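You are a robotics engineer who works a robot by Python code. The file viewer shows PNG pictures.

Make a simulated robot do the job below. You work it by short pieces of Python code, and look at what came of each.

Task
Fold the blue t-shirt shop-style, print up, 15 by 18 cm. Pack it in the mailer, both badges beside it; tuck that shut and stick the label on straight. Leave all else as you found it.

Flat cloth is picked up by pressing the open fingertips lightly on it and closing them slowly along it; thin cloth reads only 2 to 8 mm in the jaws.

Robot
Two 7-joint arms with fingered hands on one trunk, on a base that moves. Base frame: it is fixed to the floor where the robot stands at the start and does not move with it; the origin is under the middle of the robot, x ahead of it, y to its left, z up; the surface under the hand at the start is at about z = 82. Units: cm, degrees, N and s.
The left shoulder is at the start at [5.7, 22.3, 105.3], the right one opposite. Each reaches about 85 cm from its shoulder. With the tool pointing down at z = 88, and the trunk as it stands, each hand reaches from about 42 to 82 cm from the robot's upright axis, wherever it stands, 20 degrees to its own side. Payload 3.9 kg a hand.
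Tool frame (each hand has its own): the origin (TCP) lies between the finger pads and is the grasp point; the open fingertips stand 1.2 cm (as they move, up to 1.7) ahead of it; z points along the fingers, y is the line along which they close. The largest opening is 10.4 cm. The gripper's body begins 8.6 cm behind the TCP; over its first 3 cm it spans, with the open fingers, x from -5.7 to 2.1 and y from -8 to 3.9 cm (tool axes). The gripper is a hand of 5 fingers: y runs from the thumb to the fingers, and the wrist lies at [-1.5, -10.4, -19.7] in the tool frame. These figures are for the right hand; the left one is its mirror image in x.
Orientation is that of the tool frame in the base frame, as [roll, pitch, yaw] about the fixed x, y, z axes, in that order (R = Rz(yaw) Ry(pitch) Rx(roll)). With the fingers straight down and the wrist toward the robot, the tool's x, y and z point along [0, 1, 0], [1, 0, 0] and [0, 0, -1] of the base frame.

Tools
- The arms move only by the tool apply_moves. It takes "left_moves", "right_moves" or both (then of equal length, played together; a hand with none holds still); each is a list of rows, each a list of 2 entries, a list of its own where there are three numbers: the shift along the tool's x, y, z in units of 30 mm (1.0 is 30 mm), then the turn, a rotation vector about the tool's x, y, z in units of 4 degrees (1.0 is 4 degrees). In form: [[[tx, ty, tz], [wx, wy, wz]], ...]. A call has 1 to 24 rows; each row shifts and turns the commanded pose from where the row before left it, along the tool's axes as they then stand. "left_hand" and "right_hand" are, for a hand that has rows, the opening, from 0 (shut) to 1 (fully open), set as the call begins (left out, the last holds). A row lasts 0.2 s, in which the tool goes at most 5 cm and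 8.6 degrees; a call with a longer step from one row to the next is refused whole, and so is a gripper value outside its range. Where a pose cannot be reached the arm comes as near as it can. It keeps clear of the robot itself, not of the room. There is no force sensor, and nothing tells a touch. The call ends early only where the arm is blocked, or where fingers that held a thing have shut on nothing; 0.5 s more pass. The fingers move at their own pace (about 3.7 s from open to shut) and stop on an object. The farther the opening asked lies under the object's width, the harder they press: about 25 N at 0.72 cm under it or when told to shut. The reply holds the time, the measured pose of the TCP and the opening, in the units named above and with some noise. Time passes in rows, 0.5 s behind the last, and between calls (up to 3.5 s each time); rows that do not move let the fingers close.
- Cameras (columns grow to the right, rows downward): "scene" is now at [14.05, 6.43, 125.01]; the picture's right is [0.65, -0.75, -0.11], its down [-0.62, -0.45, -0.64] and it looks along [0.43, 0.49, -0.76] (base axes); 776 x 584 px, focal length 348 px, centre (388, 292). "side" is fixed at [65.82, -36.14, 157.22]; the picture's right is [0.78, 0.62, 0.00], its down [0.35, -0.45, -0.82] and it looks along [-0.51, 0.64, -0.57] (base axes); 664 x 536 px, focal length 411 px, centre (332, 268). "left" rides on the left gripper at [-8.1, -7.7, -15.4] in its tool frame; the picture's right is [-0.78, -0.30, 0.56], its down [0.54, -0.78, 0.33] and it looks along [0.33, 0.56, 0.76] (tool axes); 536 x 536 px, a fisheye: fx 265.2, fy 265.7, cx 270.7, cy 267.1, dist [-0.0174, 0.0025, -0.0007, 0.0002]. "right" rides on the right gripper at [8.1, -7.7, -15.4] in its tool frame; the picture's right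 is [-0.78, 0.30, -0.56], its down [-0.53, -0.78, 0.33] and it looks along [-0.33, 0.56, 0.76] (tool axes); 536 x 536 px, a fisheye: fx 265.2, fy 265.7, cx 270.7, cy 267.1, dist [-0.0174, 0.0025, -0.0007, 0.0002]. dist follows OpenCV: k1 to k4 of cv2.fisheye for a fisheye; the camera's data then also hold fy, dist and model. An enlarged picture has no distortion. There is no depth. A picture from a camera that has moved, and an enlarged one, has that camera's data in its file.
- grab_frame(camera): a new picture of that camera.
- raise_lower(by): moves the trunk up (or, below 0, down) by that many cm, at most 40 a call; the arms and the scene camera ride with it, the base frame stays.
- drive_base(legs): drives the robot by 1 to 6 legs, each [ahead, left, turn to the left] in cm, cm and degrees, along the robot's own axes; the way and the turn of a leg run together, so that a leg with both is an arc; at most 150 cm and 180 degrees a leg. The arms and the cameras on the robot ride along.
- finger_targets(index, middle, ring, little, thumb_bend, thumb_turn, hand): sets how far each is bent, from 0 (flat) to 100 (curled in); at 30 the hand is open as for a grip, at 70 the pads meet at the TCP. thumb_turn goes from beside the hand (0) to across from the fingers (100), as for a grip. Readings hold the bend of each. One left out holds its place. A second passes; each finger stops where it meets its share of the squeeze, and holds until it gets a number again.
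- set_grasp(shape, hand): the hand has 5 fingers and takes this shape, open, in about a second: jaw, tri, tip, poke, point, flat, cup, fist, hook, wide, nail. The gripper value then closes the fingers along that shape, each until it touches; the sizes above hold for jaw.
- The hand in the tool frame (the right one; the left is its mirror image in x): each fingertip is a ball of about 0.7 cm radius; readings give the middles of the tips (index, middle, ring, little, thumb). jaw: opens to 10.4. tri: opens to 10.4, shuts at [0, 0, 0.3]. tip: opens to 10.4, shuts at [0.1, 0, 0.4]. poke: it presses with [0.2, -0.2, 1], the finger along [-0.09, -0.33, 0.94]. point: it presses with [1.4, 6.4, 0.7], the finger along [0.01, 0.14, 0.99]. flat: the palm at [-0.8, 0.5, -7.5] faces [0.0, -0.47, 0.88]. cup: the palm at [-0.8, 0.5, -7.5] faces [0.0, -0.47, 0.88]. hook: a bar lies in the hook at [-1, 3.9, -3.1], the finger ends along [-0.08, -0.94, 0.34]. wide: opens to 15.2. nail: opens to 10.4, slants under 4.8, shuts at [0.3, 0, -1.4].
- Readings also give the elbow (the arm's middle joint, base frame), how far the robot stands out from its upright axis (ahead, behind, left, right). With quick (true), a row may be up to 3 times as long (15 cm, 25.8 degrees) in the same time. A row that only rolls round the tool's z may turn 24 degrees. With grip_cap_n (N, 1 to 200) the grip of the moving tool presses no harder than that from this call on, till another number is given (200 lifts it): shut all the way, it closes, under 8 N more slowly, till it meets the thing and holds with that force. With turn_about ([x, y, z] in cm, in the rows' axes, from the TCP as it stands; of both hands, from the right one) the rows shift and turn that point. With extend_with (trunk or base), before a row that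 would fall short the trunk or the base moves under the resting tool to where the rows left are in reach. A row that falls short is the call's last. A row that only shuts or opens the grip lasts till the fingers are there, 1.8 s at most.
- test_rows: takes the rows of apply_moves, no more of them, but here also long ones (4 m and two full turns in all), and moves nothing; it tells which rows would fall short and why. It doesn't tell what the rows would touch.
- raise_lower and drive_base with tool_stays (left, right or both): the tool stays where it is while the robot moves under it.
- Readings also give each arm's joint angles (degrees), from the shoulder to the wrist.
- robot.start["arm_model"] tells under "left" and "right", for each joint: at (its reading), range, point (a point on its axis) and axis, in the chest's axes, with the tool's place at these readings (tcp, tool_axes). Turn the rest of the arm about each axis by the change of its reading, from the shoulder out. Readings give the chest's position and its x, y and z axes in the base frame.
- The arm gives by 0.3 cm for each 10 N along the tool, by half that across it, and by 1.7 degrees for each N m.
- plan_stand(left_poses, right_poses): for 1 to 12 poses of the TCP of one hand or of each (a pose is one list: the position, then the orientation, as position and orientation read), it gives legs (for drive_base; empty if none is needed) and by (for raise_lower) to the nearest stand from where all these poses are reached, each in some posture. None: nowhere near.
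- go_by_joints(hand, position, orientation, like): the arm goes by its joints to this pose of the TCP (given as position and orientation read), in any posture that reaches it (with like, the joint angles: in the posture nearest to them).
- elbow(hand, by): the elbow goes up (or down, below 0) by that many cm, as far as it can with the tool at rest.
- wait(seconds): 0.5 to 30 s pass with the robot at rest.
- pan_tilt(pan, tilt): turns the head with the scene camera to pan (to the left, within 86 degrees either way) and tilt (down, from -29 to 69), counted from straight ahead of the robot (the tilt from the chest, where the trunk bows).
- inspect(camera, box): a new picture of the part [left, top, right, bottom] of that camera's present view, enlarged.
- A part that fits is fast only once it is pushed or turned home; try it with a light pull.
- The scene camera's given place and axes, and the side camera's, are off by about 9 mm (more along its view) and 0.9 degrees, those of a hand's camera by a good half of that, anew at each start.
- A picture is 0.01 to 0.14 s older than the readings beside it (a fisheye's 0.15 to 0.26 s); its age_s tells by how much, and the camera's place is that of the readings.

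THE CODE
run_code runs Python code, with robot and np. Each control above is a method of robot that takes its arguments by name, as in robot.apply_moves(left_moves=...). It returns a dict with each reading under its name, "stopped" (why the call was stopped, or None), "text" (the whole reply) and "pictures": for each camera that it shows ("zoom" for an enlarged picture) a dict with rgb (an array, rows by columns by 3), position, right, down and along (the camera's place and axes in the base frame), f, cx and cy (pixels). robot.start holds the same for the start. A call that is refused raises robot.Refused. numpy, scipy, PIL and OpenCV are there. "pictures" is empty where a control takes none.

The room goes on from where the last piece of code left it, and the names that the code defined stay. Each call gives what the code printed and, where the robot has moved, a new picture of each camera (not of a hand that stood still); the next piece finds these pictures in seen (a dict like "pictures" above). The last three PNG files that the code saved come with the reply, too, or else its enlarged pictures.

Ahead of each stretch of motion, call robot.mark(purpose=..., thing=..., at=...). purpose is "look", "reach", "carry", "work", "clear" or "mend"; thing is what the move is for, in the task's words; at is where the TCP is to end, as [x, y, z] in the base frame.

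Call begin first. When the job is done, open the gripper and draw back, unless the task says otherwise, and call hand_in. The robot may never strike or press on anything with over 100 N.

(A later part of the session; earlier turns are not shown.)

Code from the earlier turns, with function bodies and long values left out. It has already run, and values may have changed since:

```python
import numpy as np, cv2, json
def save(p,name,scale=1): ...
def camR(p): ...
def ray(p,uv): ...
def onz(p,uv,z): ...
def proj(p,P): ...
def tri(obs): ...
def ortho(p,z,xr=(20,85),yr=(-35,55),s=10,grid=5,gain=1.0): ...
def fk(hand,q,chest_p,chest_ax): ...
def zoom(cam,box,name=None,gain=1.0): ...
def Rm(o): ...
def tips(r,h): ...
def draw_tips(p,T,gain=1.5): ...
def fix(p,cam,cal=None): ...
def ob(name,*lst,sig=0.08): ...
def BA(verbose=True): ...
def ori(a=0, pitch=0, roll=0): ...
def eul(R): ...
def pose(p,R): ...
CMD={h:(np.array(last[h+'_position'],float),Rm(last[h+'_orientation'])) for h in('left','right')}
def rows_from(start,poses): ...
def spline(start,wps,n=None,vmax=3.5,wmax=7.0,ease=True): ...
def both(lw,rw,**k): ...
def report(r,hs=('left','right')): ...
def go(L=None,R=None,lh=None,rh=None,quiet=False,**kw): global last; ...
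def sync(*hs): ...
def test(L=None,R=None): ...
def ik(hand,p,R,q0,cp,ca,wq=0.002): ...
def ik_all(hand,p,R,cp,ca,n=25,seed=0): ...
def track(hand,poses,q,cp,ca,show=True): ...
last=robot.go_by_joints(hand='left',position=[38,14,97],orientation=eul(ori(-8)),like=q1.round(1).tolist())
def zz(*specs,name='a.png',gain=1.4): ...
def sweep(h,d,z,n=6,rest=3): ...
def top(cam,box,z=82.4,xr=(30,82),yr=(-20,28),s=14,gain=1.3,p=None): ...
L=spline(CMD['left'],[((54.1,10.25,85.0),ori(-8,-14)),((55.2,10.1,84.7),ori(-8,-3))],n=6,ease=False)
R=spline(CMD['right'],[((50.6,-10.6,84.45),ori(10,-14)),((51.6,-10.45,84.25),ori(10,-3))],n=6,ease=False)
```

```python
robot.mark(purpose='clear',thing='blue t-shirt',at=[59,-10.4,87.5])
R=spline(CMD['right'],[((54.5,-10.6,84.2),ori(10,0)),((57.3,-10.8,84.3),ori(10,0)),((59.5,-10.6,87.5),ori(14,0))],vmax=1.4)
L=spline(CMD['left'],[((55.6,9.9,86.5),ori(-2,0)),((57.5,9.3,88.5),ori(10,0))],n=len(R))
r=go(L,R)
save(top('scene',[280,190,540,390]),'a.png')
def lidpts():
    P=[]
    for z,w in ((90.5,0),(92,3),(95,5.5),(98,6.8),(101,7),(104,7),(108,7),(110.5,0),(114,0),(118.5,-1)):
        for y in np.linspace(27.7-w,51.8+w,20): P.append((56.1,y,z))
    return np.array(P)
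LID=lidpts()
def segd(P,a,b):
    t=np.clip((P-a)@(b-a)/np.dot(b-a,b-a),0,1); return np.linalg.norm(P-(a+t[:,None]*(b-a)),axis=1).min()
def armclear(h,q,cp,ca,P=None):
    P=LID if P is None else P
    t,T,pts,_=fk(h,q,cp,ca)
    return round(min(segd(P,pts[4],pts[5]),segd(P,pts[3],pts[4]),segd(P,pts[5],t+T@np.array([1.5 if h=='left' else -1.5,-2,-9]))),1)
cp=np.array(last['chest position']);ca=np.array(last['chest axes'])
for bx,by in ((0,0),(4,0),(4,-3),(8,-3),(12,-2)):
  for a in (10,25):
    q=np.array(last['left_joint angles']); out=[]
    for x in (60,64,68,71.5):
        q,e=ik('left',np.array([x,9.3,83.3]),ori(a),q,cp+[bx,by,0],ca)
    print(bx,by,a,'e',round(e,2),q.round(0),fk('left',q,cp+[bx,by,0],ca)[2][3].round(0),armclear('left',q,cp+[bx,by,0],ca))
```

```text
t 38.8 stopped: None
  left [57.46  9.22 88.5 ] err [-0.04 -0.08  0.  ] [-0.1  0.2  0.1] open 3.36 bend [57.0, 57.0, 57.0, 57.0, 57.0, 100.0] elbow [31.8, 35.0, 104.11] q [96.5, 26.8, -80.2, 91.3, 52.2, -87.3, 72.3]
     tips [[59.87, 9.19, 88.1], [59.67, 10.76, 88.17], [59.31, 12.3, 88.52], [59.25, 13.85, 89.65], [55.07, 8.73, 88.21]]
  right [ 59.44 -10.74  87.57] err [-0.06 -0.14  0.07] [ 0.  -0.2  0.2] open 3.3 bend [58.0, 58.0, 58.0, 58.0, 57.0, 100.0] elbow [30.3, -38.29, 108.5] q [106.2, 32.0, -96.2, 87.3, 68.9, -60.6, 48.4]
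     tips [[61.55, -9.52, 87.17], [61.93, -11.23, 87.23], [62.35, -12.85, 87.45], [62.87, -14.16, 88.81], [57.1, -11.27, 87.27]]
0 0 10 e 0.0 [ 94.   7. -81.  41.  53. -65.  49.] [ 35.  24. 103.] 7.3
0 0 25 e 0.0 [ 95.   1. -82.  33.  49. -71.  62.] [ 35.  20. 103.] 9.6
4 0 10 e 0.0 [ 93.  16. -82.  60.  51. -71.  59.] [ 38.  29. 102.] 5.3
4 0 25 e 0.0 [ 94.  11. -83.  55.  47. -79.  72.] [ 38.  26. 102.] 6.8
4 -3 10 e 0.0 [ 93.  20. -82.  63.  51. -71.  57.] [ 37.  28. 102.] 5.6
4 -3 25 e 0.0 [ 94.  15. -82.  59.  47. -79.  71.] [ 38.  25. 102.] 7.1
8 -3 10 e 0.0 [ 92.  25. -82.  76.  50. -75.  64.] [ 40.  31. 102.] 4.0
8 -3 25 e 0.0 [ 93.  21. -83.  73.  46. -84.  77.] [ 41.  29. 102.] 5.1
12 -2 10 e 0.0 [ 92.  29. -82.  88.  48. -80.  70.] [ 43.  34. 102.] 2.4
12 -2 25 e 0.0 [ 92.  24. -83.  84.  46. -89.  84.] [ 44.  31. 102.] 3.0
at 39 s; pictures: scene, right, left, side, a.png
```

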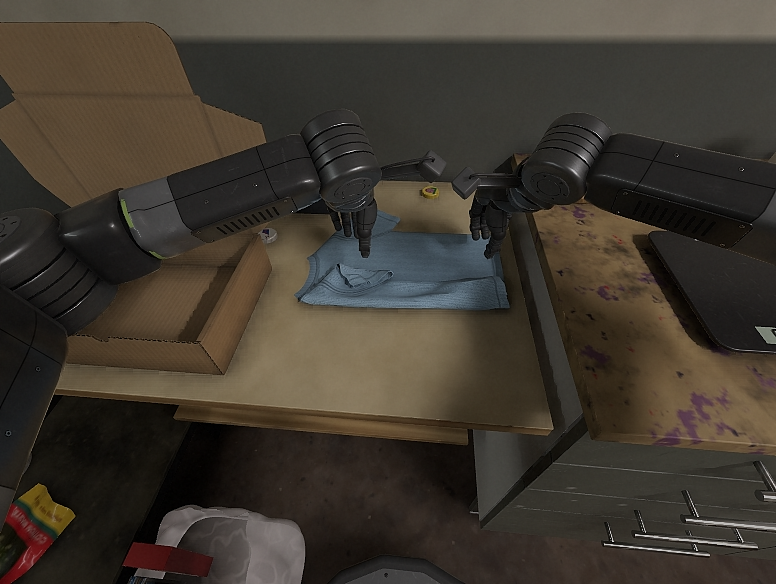

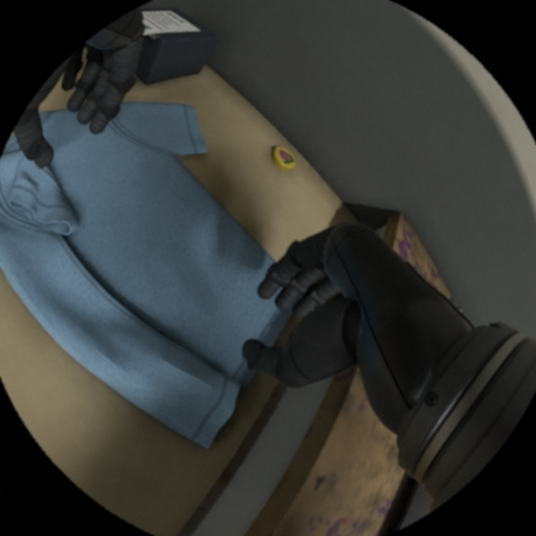

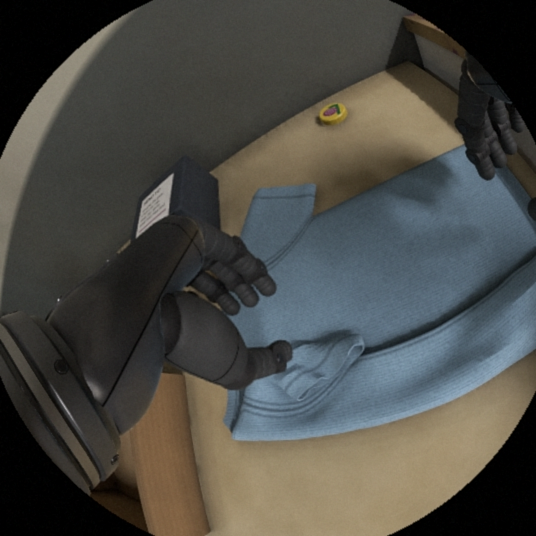

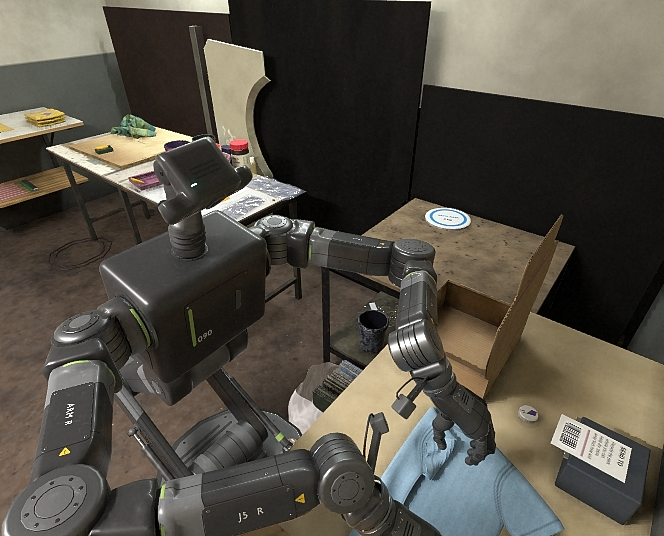

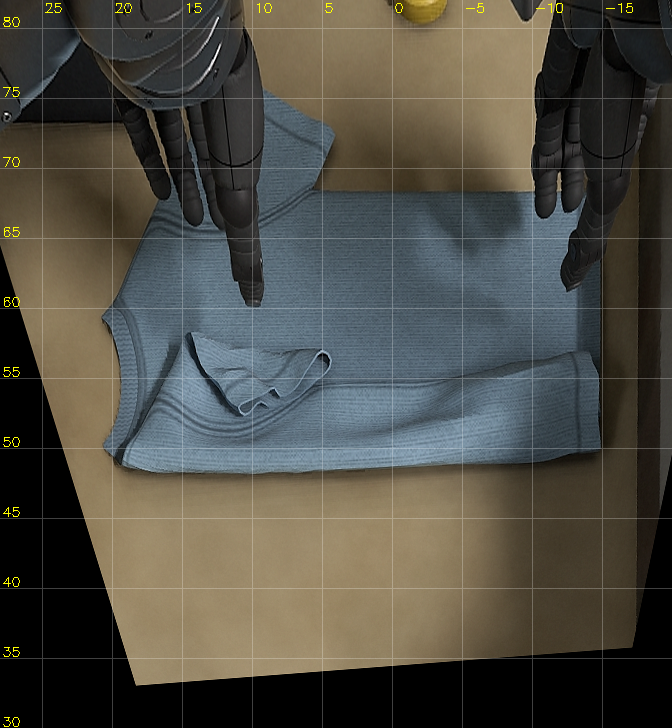

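```python
robot.mark(purpose='reach',thing='blue t-shirt',at=[71,9.1,83.3])
RL=ori(6,1.0); RR=ori(17,-1.0)
L=spline(CMD['left'],[((66,9.1,87.5),RL),((70.6,9.1,85.3),RL),((71,9.1,83.3),RL)],n=11)
R=spline(CMD['right'],[((64,-10.6,86.8),RR),((66.2,-10.5,85),RR),((66.35,-10.5,83.2),RR)],n=11)
test(L[1::2]+L[-1:],R[1::2]+R[-1:])
r=go(L,R,lh=0.51,rh=0.44)
print(armclear('left',r['left_joint angles'],r['chest position'],r['chest axes']), r['chest position'])
zz(('left',[170,220,380,430]),('right',[150,190,360,400]),name='a.png',gain=1.4);
```

```text
every row is in reach
left fingertips at the last pose, as now bent (base frame): [[73.5, 8.7, 83.0], [73.3, 10.4, 83.0], [73.1, 12.0, 83.4], [73.2, 13.5, 84.6], [68.5, 8.8, 83.0]]
right fingertips at the last pose, as now bent (base frame): [[68.3, -9.4, 82.8], [68.8, -11.0, 82.8], [69.3, -12.7, 83.1], [69.9, -13.9, 84.4], [64.0, -11.3, 83.0]]
t 41.6 stopped: None
  left [71.05  8.99 83.37] err [ 0.05 -0.11  0.07] [ 0.  -0.1  0.2] open 5.25 bend [50.0, 50.0, 50.0, 50.0, 51.0, 100.0] elbow [34.2, 25.5, 102.3] q [93.6, 9.7, -80.4, 46.3, 52.5, -64.7, 47.9]
     tips [[74.5, 8.75, 83.08], [74.33, 10.48, 83.05], [74.17, 12.04, 83.41], [74.12, 13.58, 84.63], [67.68, 8.61, 82.98]]
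  right [ 66.31 -10.66  83.25] err [-0.04 -0.16  0.05] [ 0.3  0.1 -0.1] open 4.5 bend [53.0, 53.0, 53.0, 53.0, 54.0, 100.0] elbow [32.7, -33.4, 105.5] q [100.1, 22.5, -95.1, 63.7, 75.4, -53.4, 30.5]
     tips [[68.87, -9.2, 82.82], [69.5, -10.87, 82.85], [69.99, -12.49, 83.11], [70.61, -13.75, 84.41], [63.4, -11.49, 82.96]]
7.2 [-1.92, -0.38, 105.87]
at 42 s; pictures: scene, right, left, side, a.png
```

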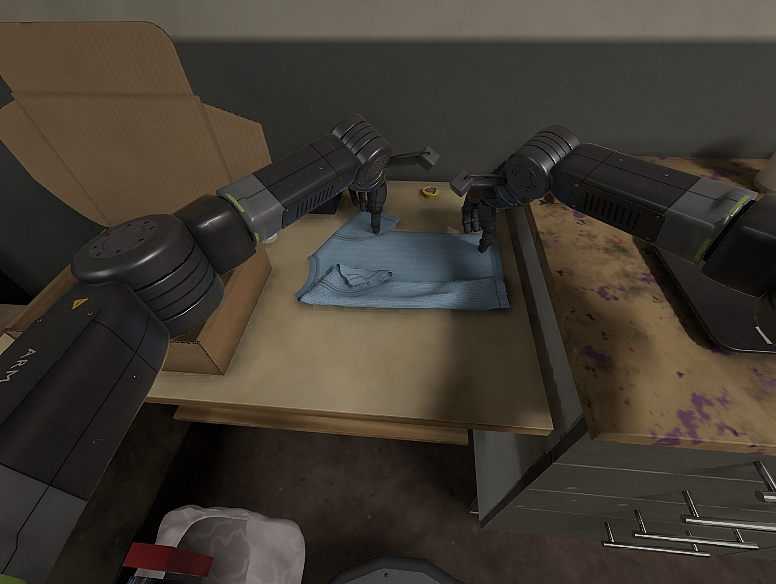

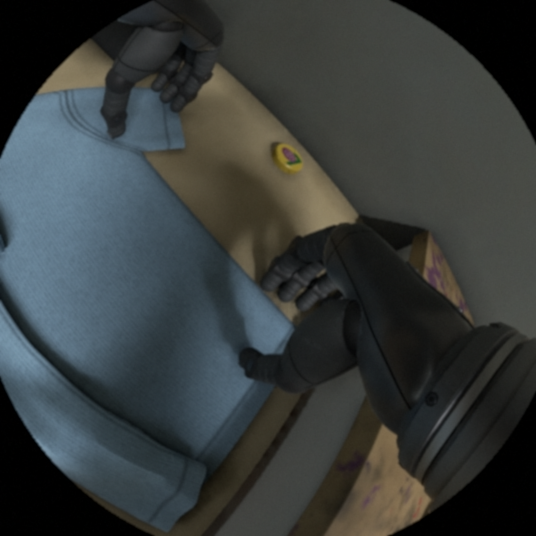

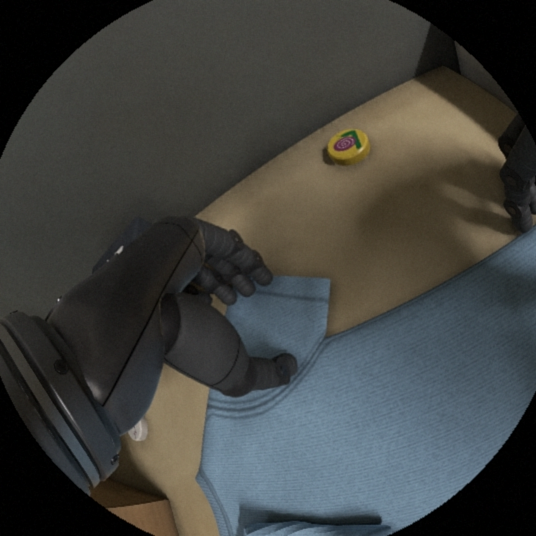

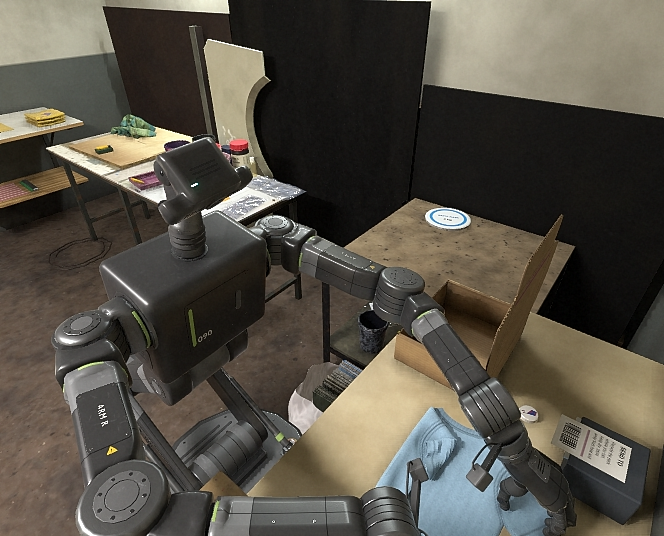

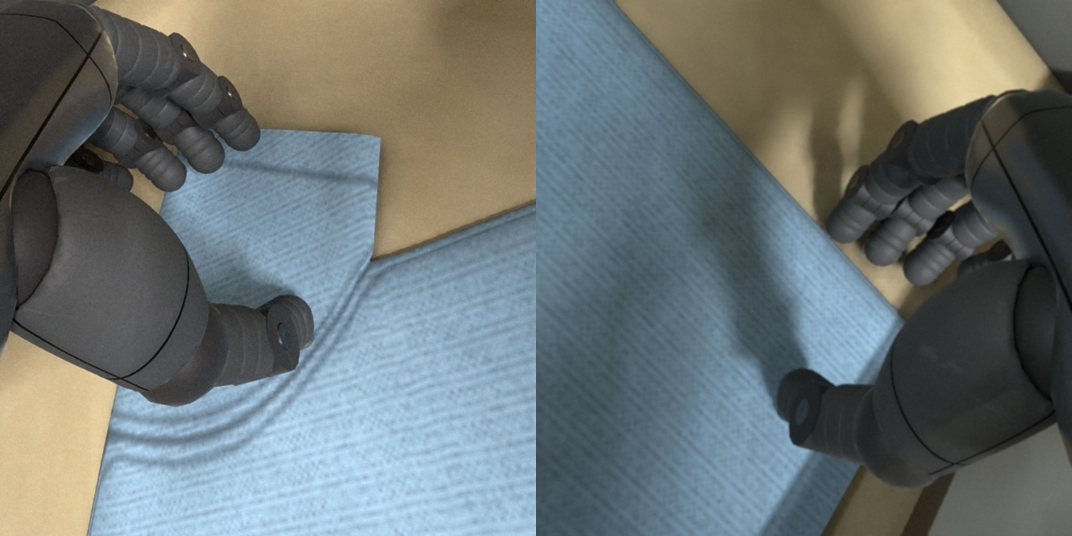

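```python
yb_l=zoom('left',[300,100,395,195]); yb_r=zoom('right',[240,110,335,205]); corner_l=zoom('left',[380,0,530,150])
save(np.hstack([yb_l['rgb'],yb_r['rgb']]),'c.png')
robot.mark(purpose='reach',thing='blue t-shirt',at=[68.7,8.8,83.2])
r=go([((71,9.1,83.13),RL)],[((66.35,-10.5,83.03),RR)])
r=go(sweep('left',-2.4,83.15,n=9,rest=3),sweep('right',-2.1,83.06,n=8,rest=4),lh=0,rh=0)
zz(('left',[190,230,360,400]),('right',[190,230,360,400]),name='a.png',gain=1.5)
save(top('scene',[280,190,540,390],xr=(42,82)),'b.png')
```

```text
t 42.0 stopped: None
  left [71.08  8.97 83.34] err [ 0.08 -0.13  0.21] [ 0.  -0.1  0.2] open 5.25 bend [50.0, 50.0, 50.0, 50.0, 51.0, 100.0] elbow [34.2, 25.4, 102.3] q [93.6, 9.5, -80.3, 45.9, 52.5, -64.5, 47.8]
     tips [[74.48, 8.74, 83.07], [74.36, 10.46, 83.02], [74.2, 12.02, 83.38], [74.15, 13.56, 84.6], [67.56, 8.56, 82.9]]
  right [ 66.3  -10.68  83.23] err [-0.05 -0.18  0.2 ] [ 0.3  0.1 -0.1] open 4.5 bend [53.0, 53.0, 53.0, 53.0, 53.0, 100.0] elbow [32.7, -33.3, 105.4] q [100.0, 22.5, -95.1, 63.5, 75.5, -53.4, 30.4]
     tips [[68.86, -9.22, 82.8], [69.49, -10.89, 82.83], [69.98, -12.51, 83.09], [70.6, -13.77, 84.39], [63.39, -11.51, 82.94]]
t 44.8 stopped: None
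  left [68.62  8.64 83.38] err [ 0.01 -0.21  0.23] [ 0.  -0.2  0.1] open 0.0 bend [70.0, 71.0, 72.0, 72.0, 70.0, 100.0] elbow [33.8, 27.9, 101.9] q [92.8, 13.9, -80.6, 56.9, 50.4, -68.2, 53.5]
     tips [[69.06, 8.12, 83.01], [68.61, 9.75, 82.93], [68.32, 11.28, 83.25], [68.31, 12.97, 84.57], [67.51, 8.54, 82.95]]
  right [ 64.3  -11.28  83.44] err [-0.04 -0.17  0.38] [ 0.3 -0.  -0.2] open 0.0 bend [69.0, 70.0, 72.0, 71.0, 70.0, 100.0] elbow [31.9, -35.4, 105.7] q [100.6, 26.3, -95.4, 70.9, 73.0, -54.3, 34.7]
     tips [[64.48, -10.53, 82.99], [64.88, -11.84, 82.8], [65.17, -13.91, 83.42], [65.73, -15.34, 84.55], [63.3, -11.43, 83.11]]
at 46 s; pictures: scene, right, left, side, c.png, a.png, b.png
```

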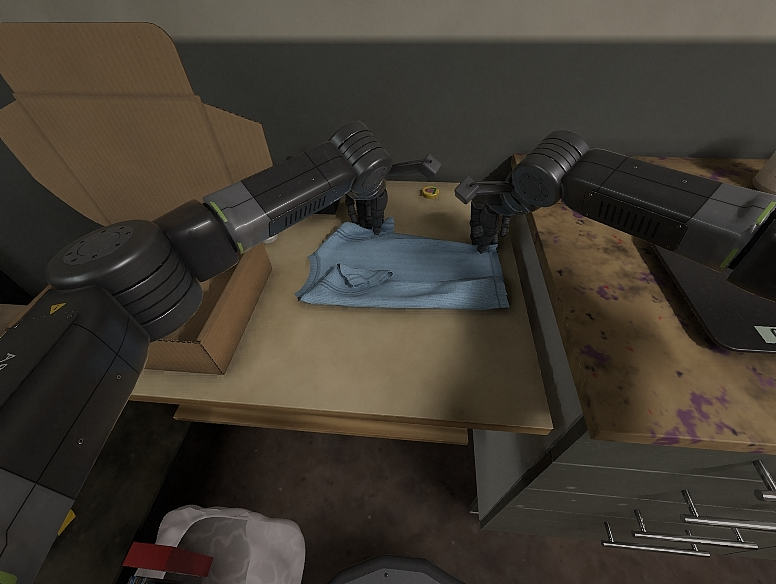

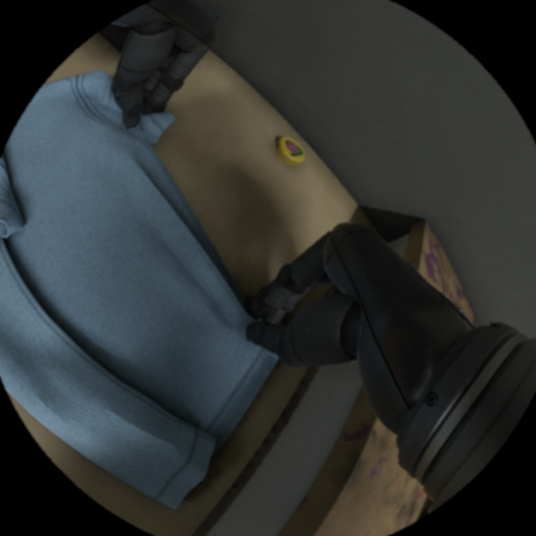

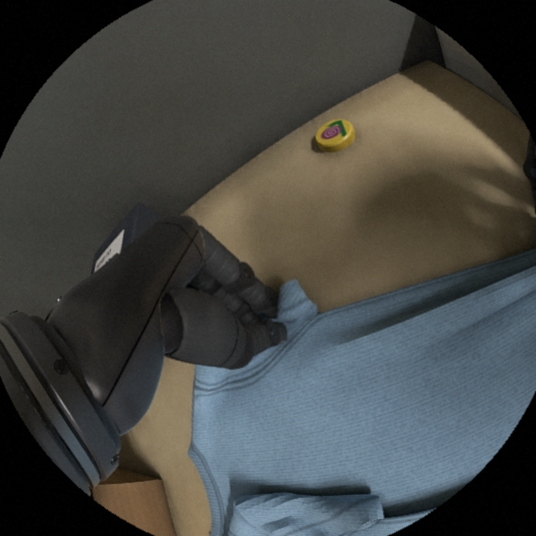

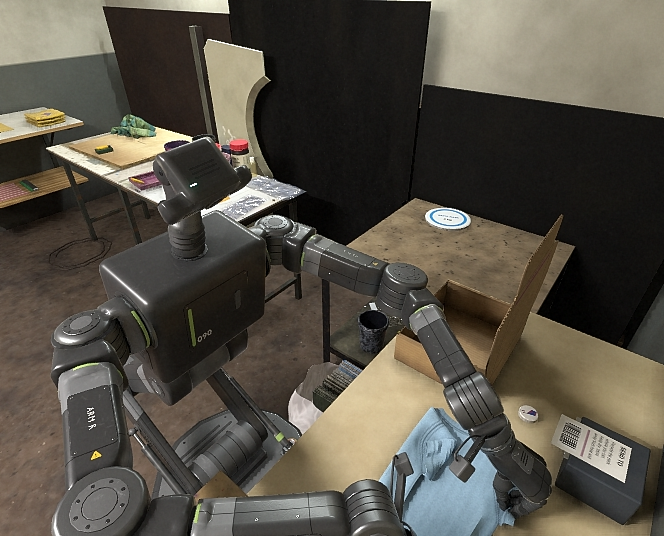

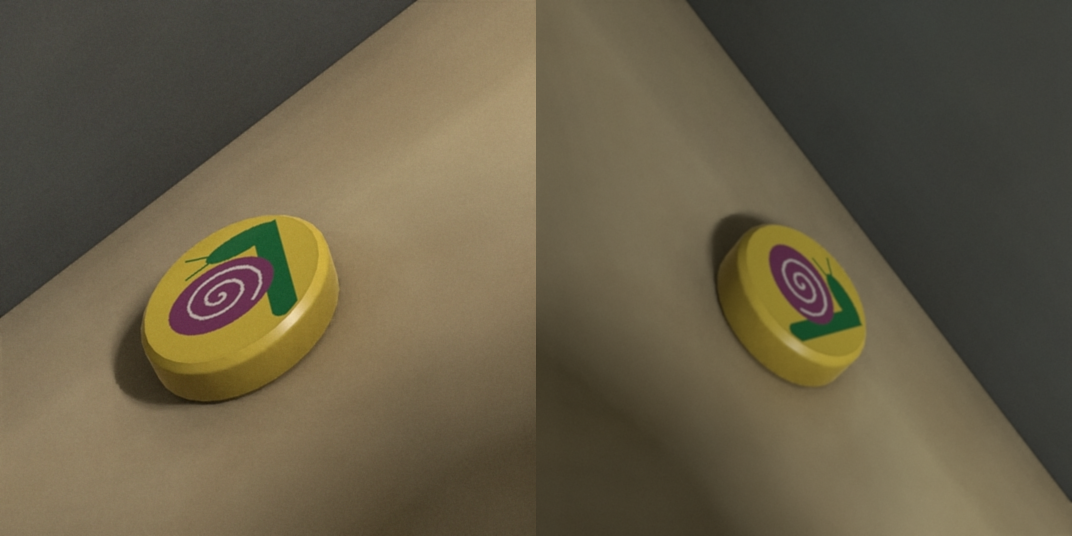

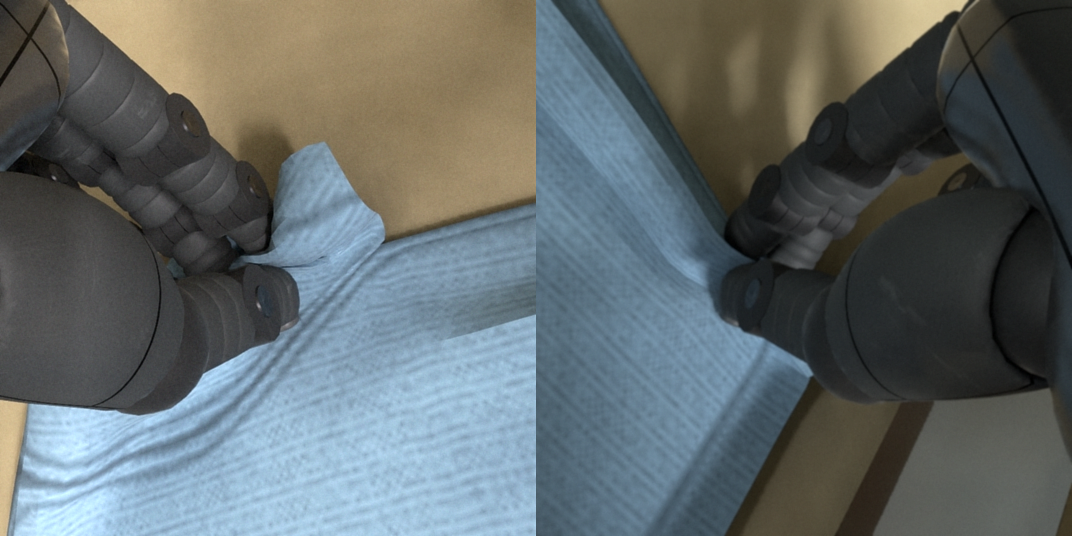

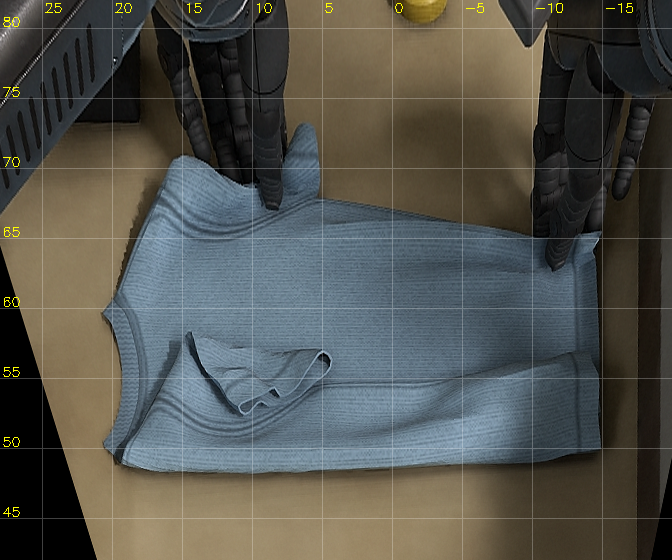

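```python
robot.mark(purpose='work',thing='blue t-shirt',at=[67.3,8.8,86])
L,R=both([((67.4,8.8,86.0),ori(6,4))],[((63.9,-11.1,84.7),ori(17,3))],vmax=0.9)
r=go(L,R)
zz(('left',[190,200,400,410]),('right',[170,210,380,420]),name='a.png',gain=1.5)
save(top('scene',[280,190,540,390],xr=(42,82)),'b.png')
```

```text
t 47.0 stopped: None
  left [67.38  8.73 85.98] err [-0.02 -0.07 -0.02] [ 0.  -0.  -0.2] open 0.0 bend [69.0, 72.0, 72.0, 72.0, 70.0, 100.0] elbow [33.4, 30.11, 103.0] q [94.8, 17.8, -81.7, 66.1, 49.1, -70.6, 58.2]
     tips [[67.85, 8.1, 85.61], [67.17, 9.98, 85.7], [67.1, 11.38, 85.85], [67.04, 13.06, 87.18], [66.43, 8.63, 85.47]]
  right [ 63.88 -11.27  84.8 ] err [-0.02 -0.17  0.1 ] [ 0.2  0.1 -0.1] open 0.0 bend [67.0, 71.0, 72.0, 71.0, 70.0, 100.0] elbow [31.2, -36.9, 106.6] q [102.5, 29.3, -97.0, 77.1, 69.2, -51.8, 40.1]
     tips [[64.16, -10.4, 84.27], [64.29, -12.41, 84.34], [64.75, -13.9, 84.79], [65.24, -15.34, 85.93], [63.22, -11.38, 84.44]]
at 47 s; pictures: scene, right, left, side, a.png, b.png
```

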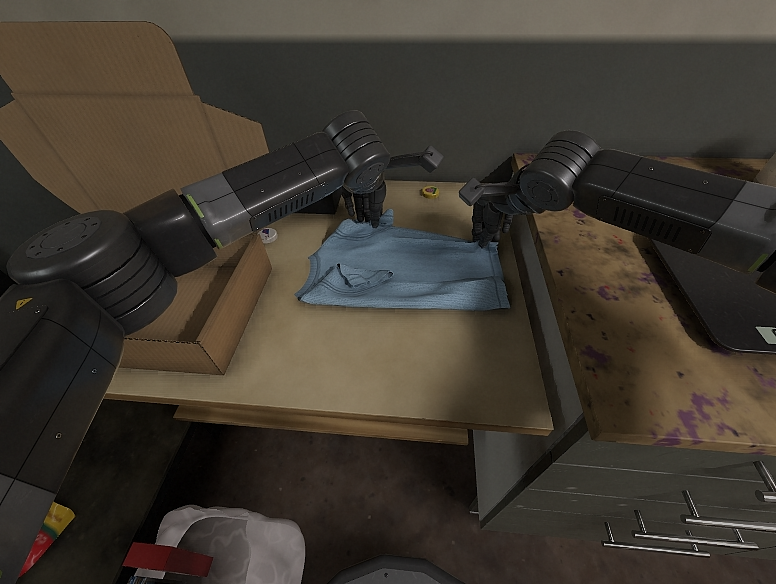

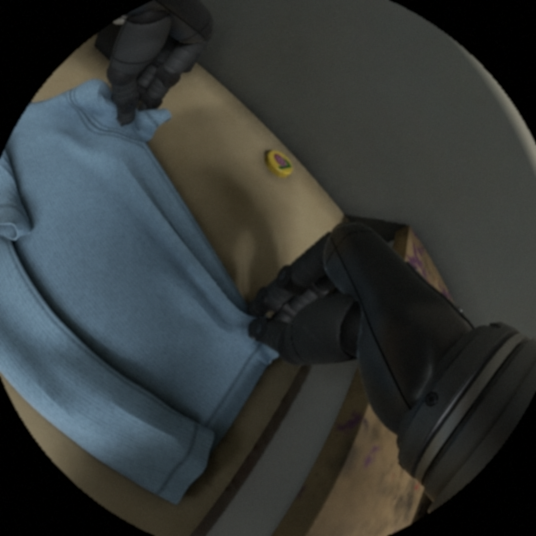

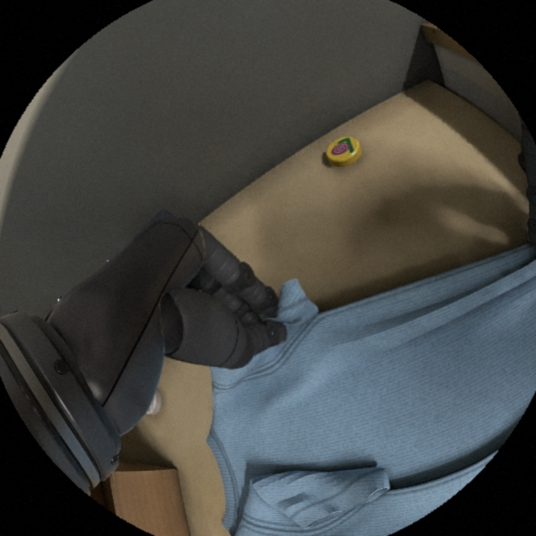

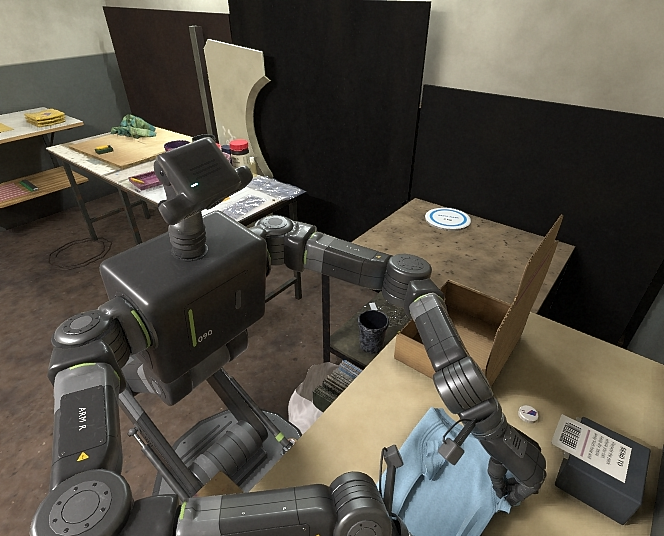

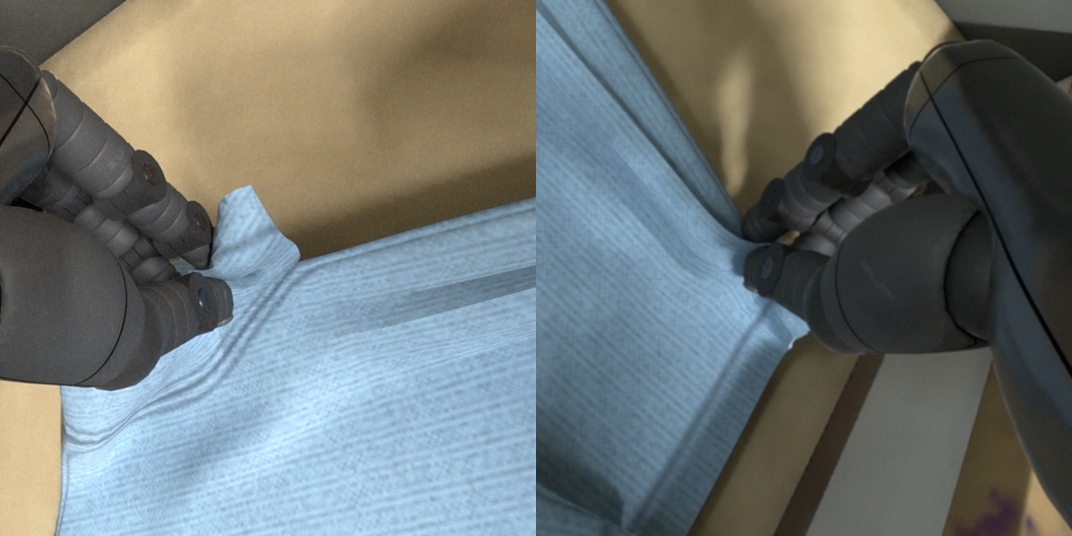

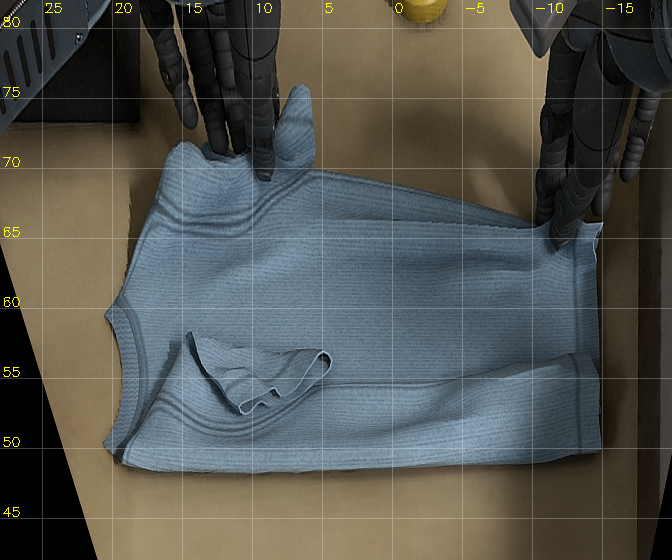

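```python
robot.mark(purpose='work',thing='blue t-shirt',at=[59.2,8.9,85.6])
L,R=both([((65.6,8.8,87.2),ori(6,8)),((63.3,8.8,87.7),ori(5,13)),((60.7,8.9,87.0),ori(4,19)),((59.2,8.9,85.7),ori(3,25))],
         [((63.2,-11.0,85.0),ori(17,13)),((62.1,-10.9,84.8),ori(17,25))],vmax=1.5,wmax=4)
test(L[::2],R[::2])
r=go(L,R)
zz(('left',[170,170,520,520]),('right',[0,60,350,410]),name='a.png',gain=1.3)
save(top('scene',[280,190,540,390],xr=(42,82)),'b.png')
save(np.hstack([top('left',None,xr=(42,75),gain=1.2,z=82.6),top('right',None,xr=(42,75),gain=1.2,z=82.6)]),'c.png')
```

```text
every row is in reach
left fingertips at the last pose, as now bent (base frame): [[59.8, 8.2, 85.5], [59.2, 10.2, 85.4], [59.1, 11.6, 85.6], [58.7, 13.1, 86.8], [58.5, 8.8, 84.9]]
right fingertips at the last pose, as now bent (base frame): [[62.5, -10.1, 84.7], [62.7, -12.1, 84.5], [62.9, -13.7, 84.9], [63.0, -15.3, 86.1], [61.6, -11.1, 84.2]]
t 49.5 stopped: None
  left [59.19  8.83 85.71] err [-0.01 -0.07  0.01] [-0.1 -0.  -0.2] open 0.0 bend [68.0, 72.0, 72.0, 72.0, 70.0, 100.0] elbow [30.0, 37.7, 100.1] q [88.8, 32.2, -87.5, 104.6, 19.1, -76.4, 83.7]
     tips [[59.76, 8.11, 85.47], [59.26, 10.07, 85.47], [59.1, 11.49, 85.58], [58.64, 13.15, 86.86], [58.61, 8.71, 84.92]]
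  right [ 62.04 -11.    84.91] err [-0.06 -0.1   0.11] [0.2 0.1 0. ] open 0.0 bend [67.0, 71.0, 72.0, 71.0, 70.0, 100.0] elbow [27.91, -42.2, 102.6] q [93.8, 40.0, -94.3, 98.1, 27.6, -44.3, 70.4]
     tips [[62.6, -10.14, 84.73], [62.74, -12.06, 84.4], [62.91, -13.63, 84.93], [62.99, -15.2, 86.0], [61.54, -11.12, 84.35]]
at 51 s; pictures: scene, right, left, side, a.png, b.png, c.png
```

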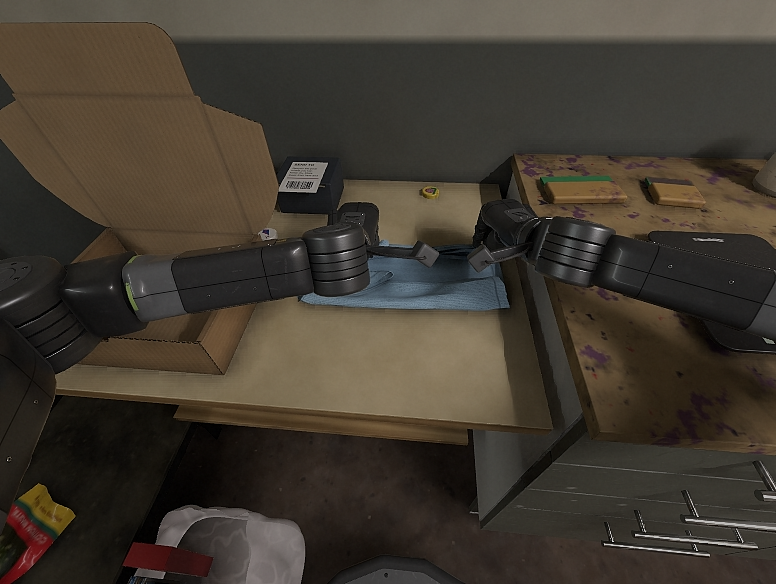

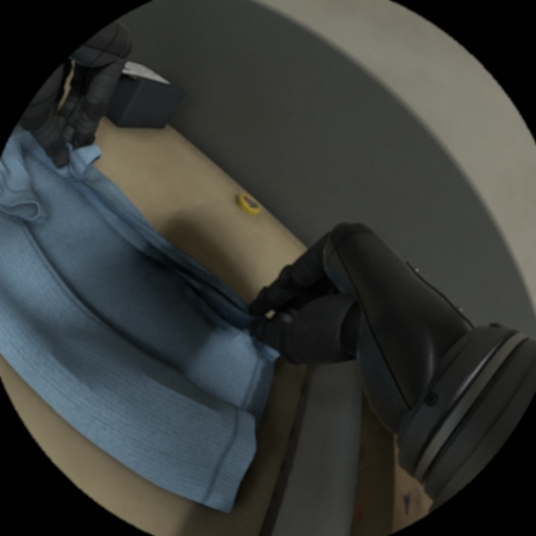

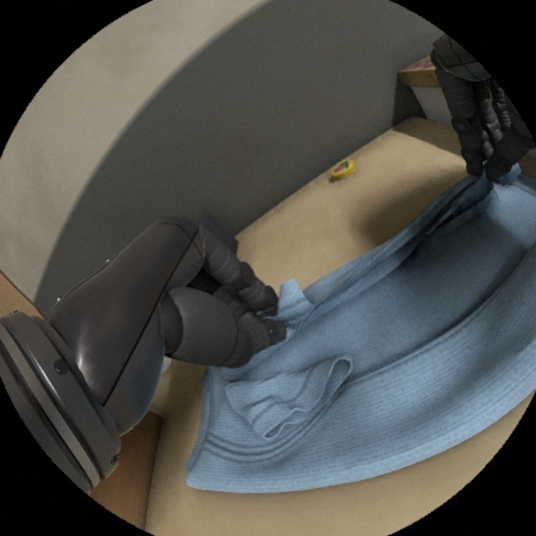

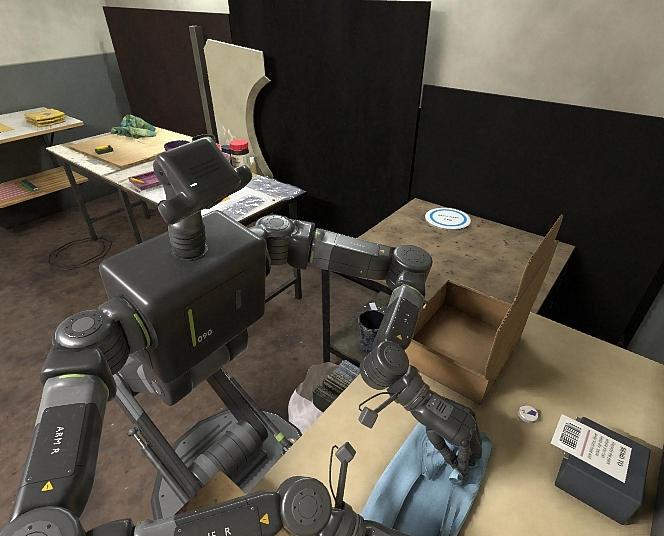

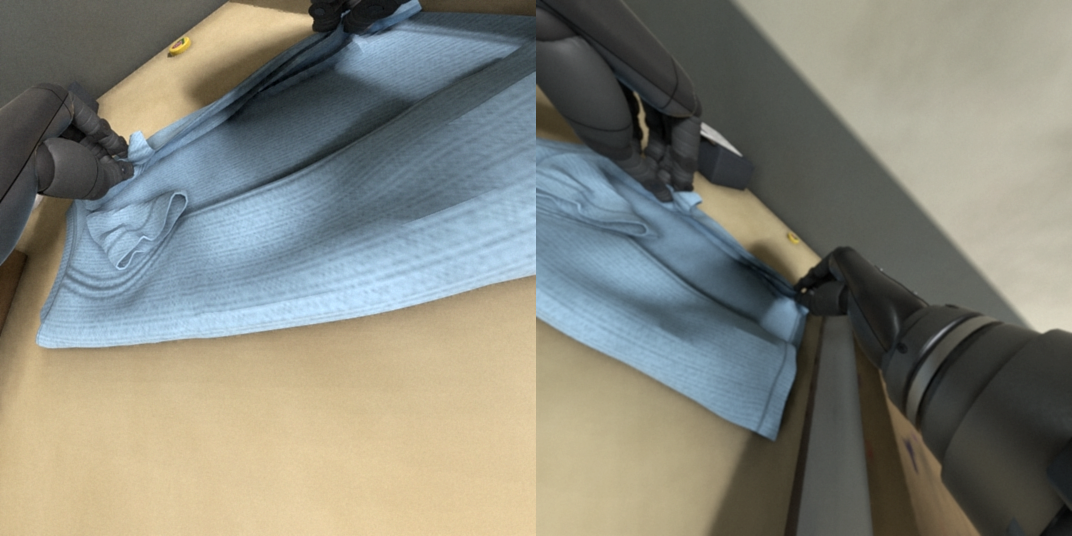

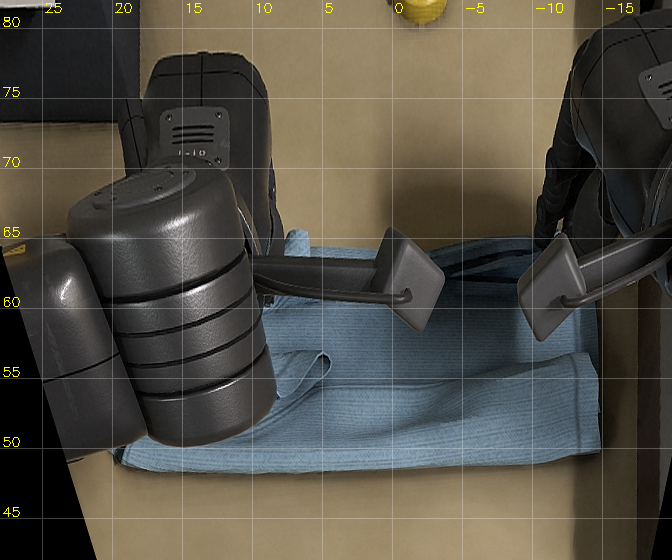

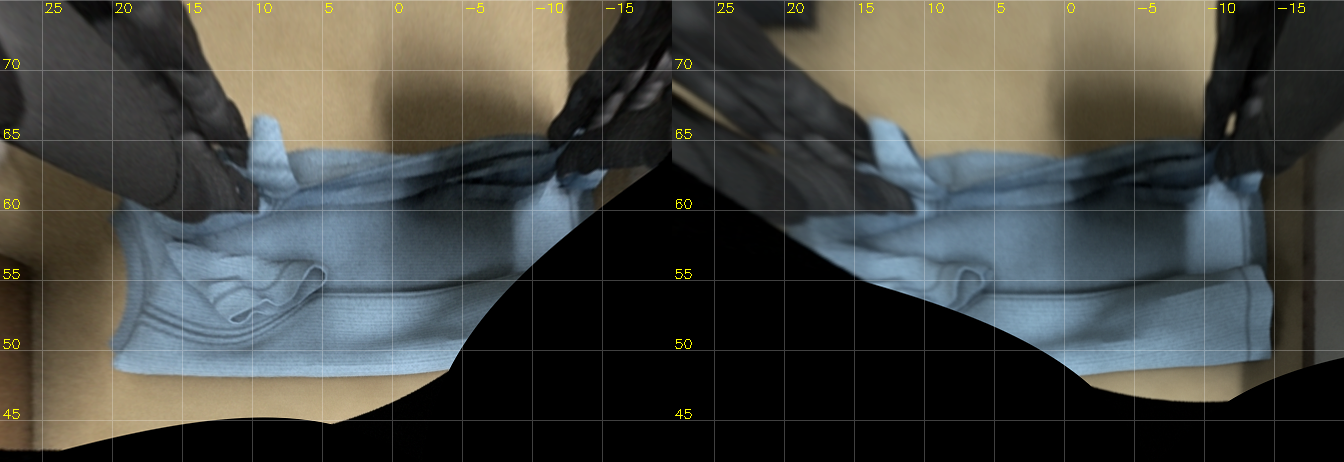

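```python
p=zoom('side',[370,400,520,536],'a.png',1.1)
save(top('side',None,xr=(42,75),gain=1.0,z=82.7,p=p),'b.png')
zz(('left',[400,130,536,266]),('right',[150,240,300,390]),name='c.png',gain=2.0);
```

```text
at 52 s; pictures: a.png, b.png, c.png
```

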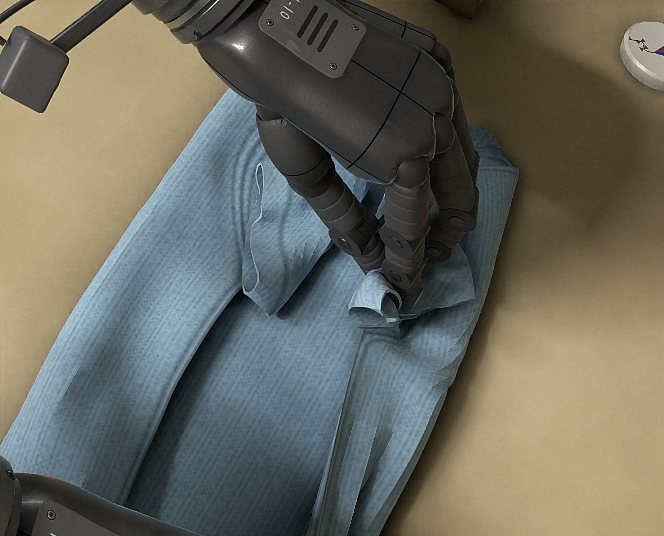

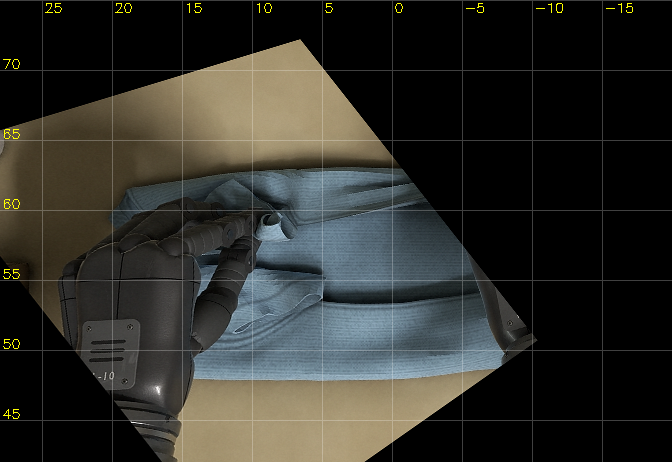

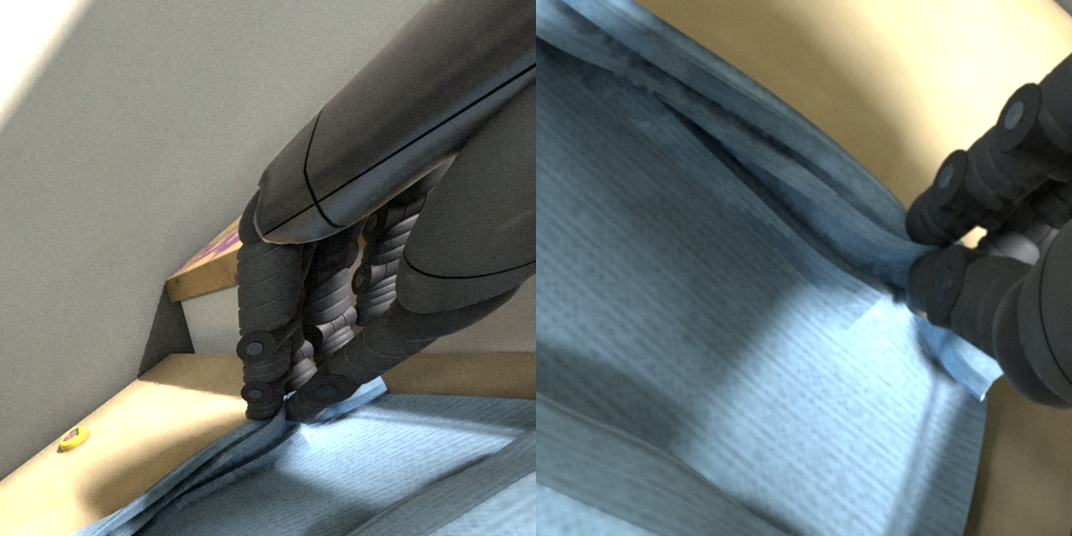

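```python
robot.mark(purpose='work',thing='blue t-shirt',at=[57,8.8,84.9])
L=spline(CMD['left'],[((58.8,8.9,85.3),ori(3,25))],n=3,ease=False)
R=spline(CMD['right'],[((60.6,-10.9,84.8),ori(15,25))],n=3,ease=False)
r=go(L,R,quiet=True)
save(np.hstack([top('left',None,xr=(42,75),gain=1.2,z=82.6),top('right',None,xr=(42,75),gain=1.2,z=82.6)]),'c.png')
L=spline(CMD['left'],[((58.0,8.85,85.1),ori(3,14)),((57.0,8.8,85.0),ori(3,3))],n=6,ease=False)
R=spline(CMD['right'],[((59.8,-11.0,84.6),ori(14,14)),((58.9,-11.1,84.5),ori(13,3))],n=6,ease=False)
r=go(L,R,lh=0.3,rh=0.28)
zz(('left',[170,170,480,480]),('right',[100,160,380,440]),name='a.png',gain=1.4)
save(np.hstack([top('scene',[280,190,540,390],xr=(42,75)),top('side',[370,400,520,536],xr=(42,75),gain=1,z=82.7)]),'b.png')
```

```text
t 54.7 stopped: None
  left [57.    8.69 85.01] err [ 0.   -0.11  0.01] [-0.1 -0.  -0. ] open 3.27 bend [58.0, 58.0, 58.0, 58.0, 57.0, 100.0] elbow [31.0, 36.4, 102.5] q [93.5, 29.5, -83.8, 95.8, 47.6, -79.4, 71.2]
     tips [[59.32, 8.27, 84.74], [59.23, 9.92, 84.72], [59.13, 11.6, 85.03], [59.27, 13.0, 86.34], [54.64, 8.55, 84.61]]
  right [ 58.91 -11.24  84.53] err [ 0.01 -0.14  0.03] [ 0.1 -0.3  0.1] open 2.88 bend [58.0, 58.0, 59.0, 59.0, 59.0, 100.0] elbow [29.7, -39.6, 106.5] q [102.2, 34.5, -96.7, 92.0, 59.9, -57.9, 55.1]
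     tips [[60.96, -10.17, 84.23], [61.26, -11.82, 84.28], [61.68, -13.42, 84.67], [62.15, -14.78, 85.92], [56.63, -11.71, 84.06]]
at 55 s; pictures: scene, right, left, side, c.png, a.png, b.png
```

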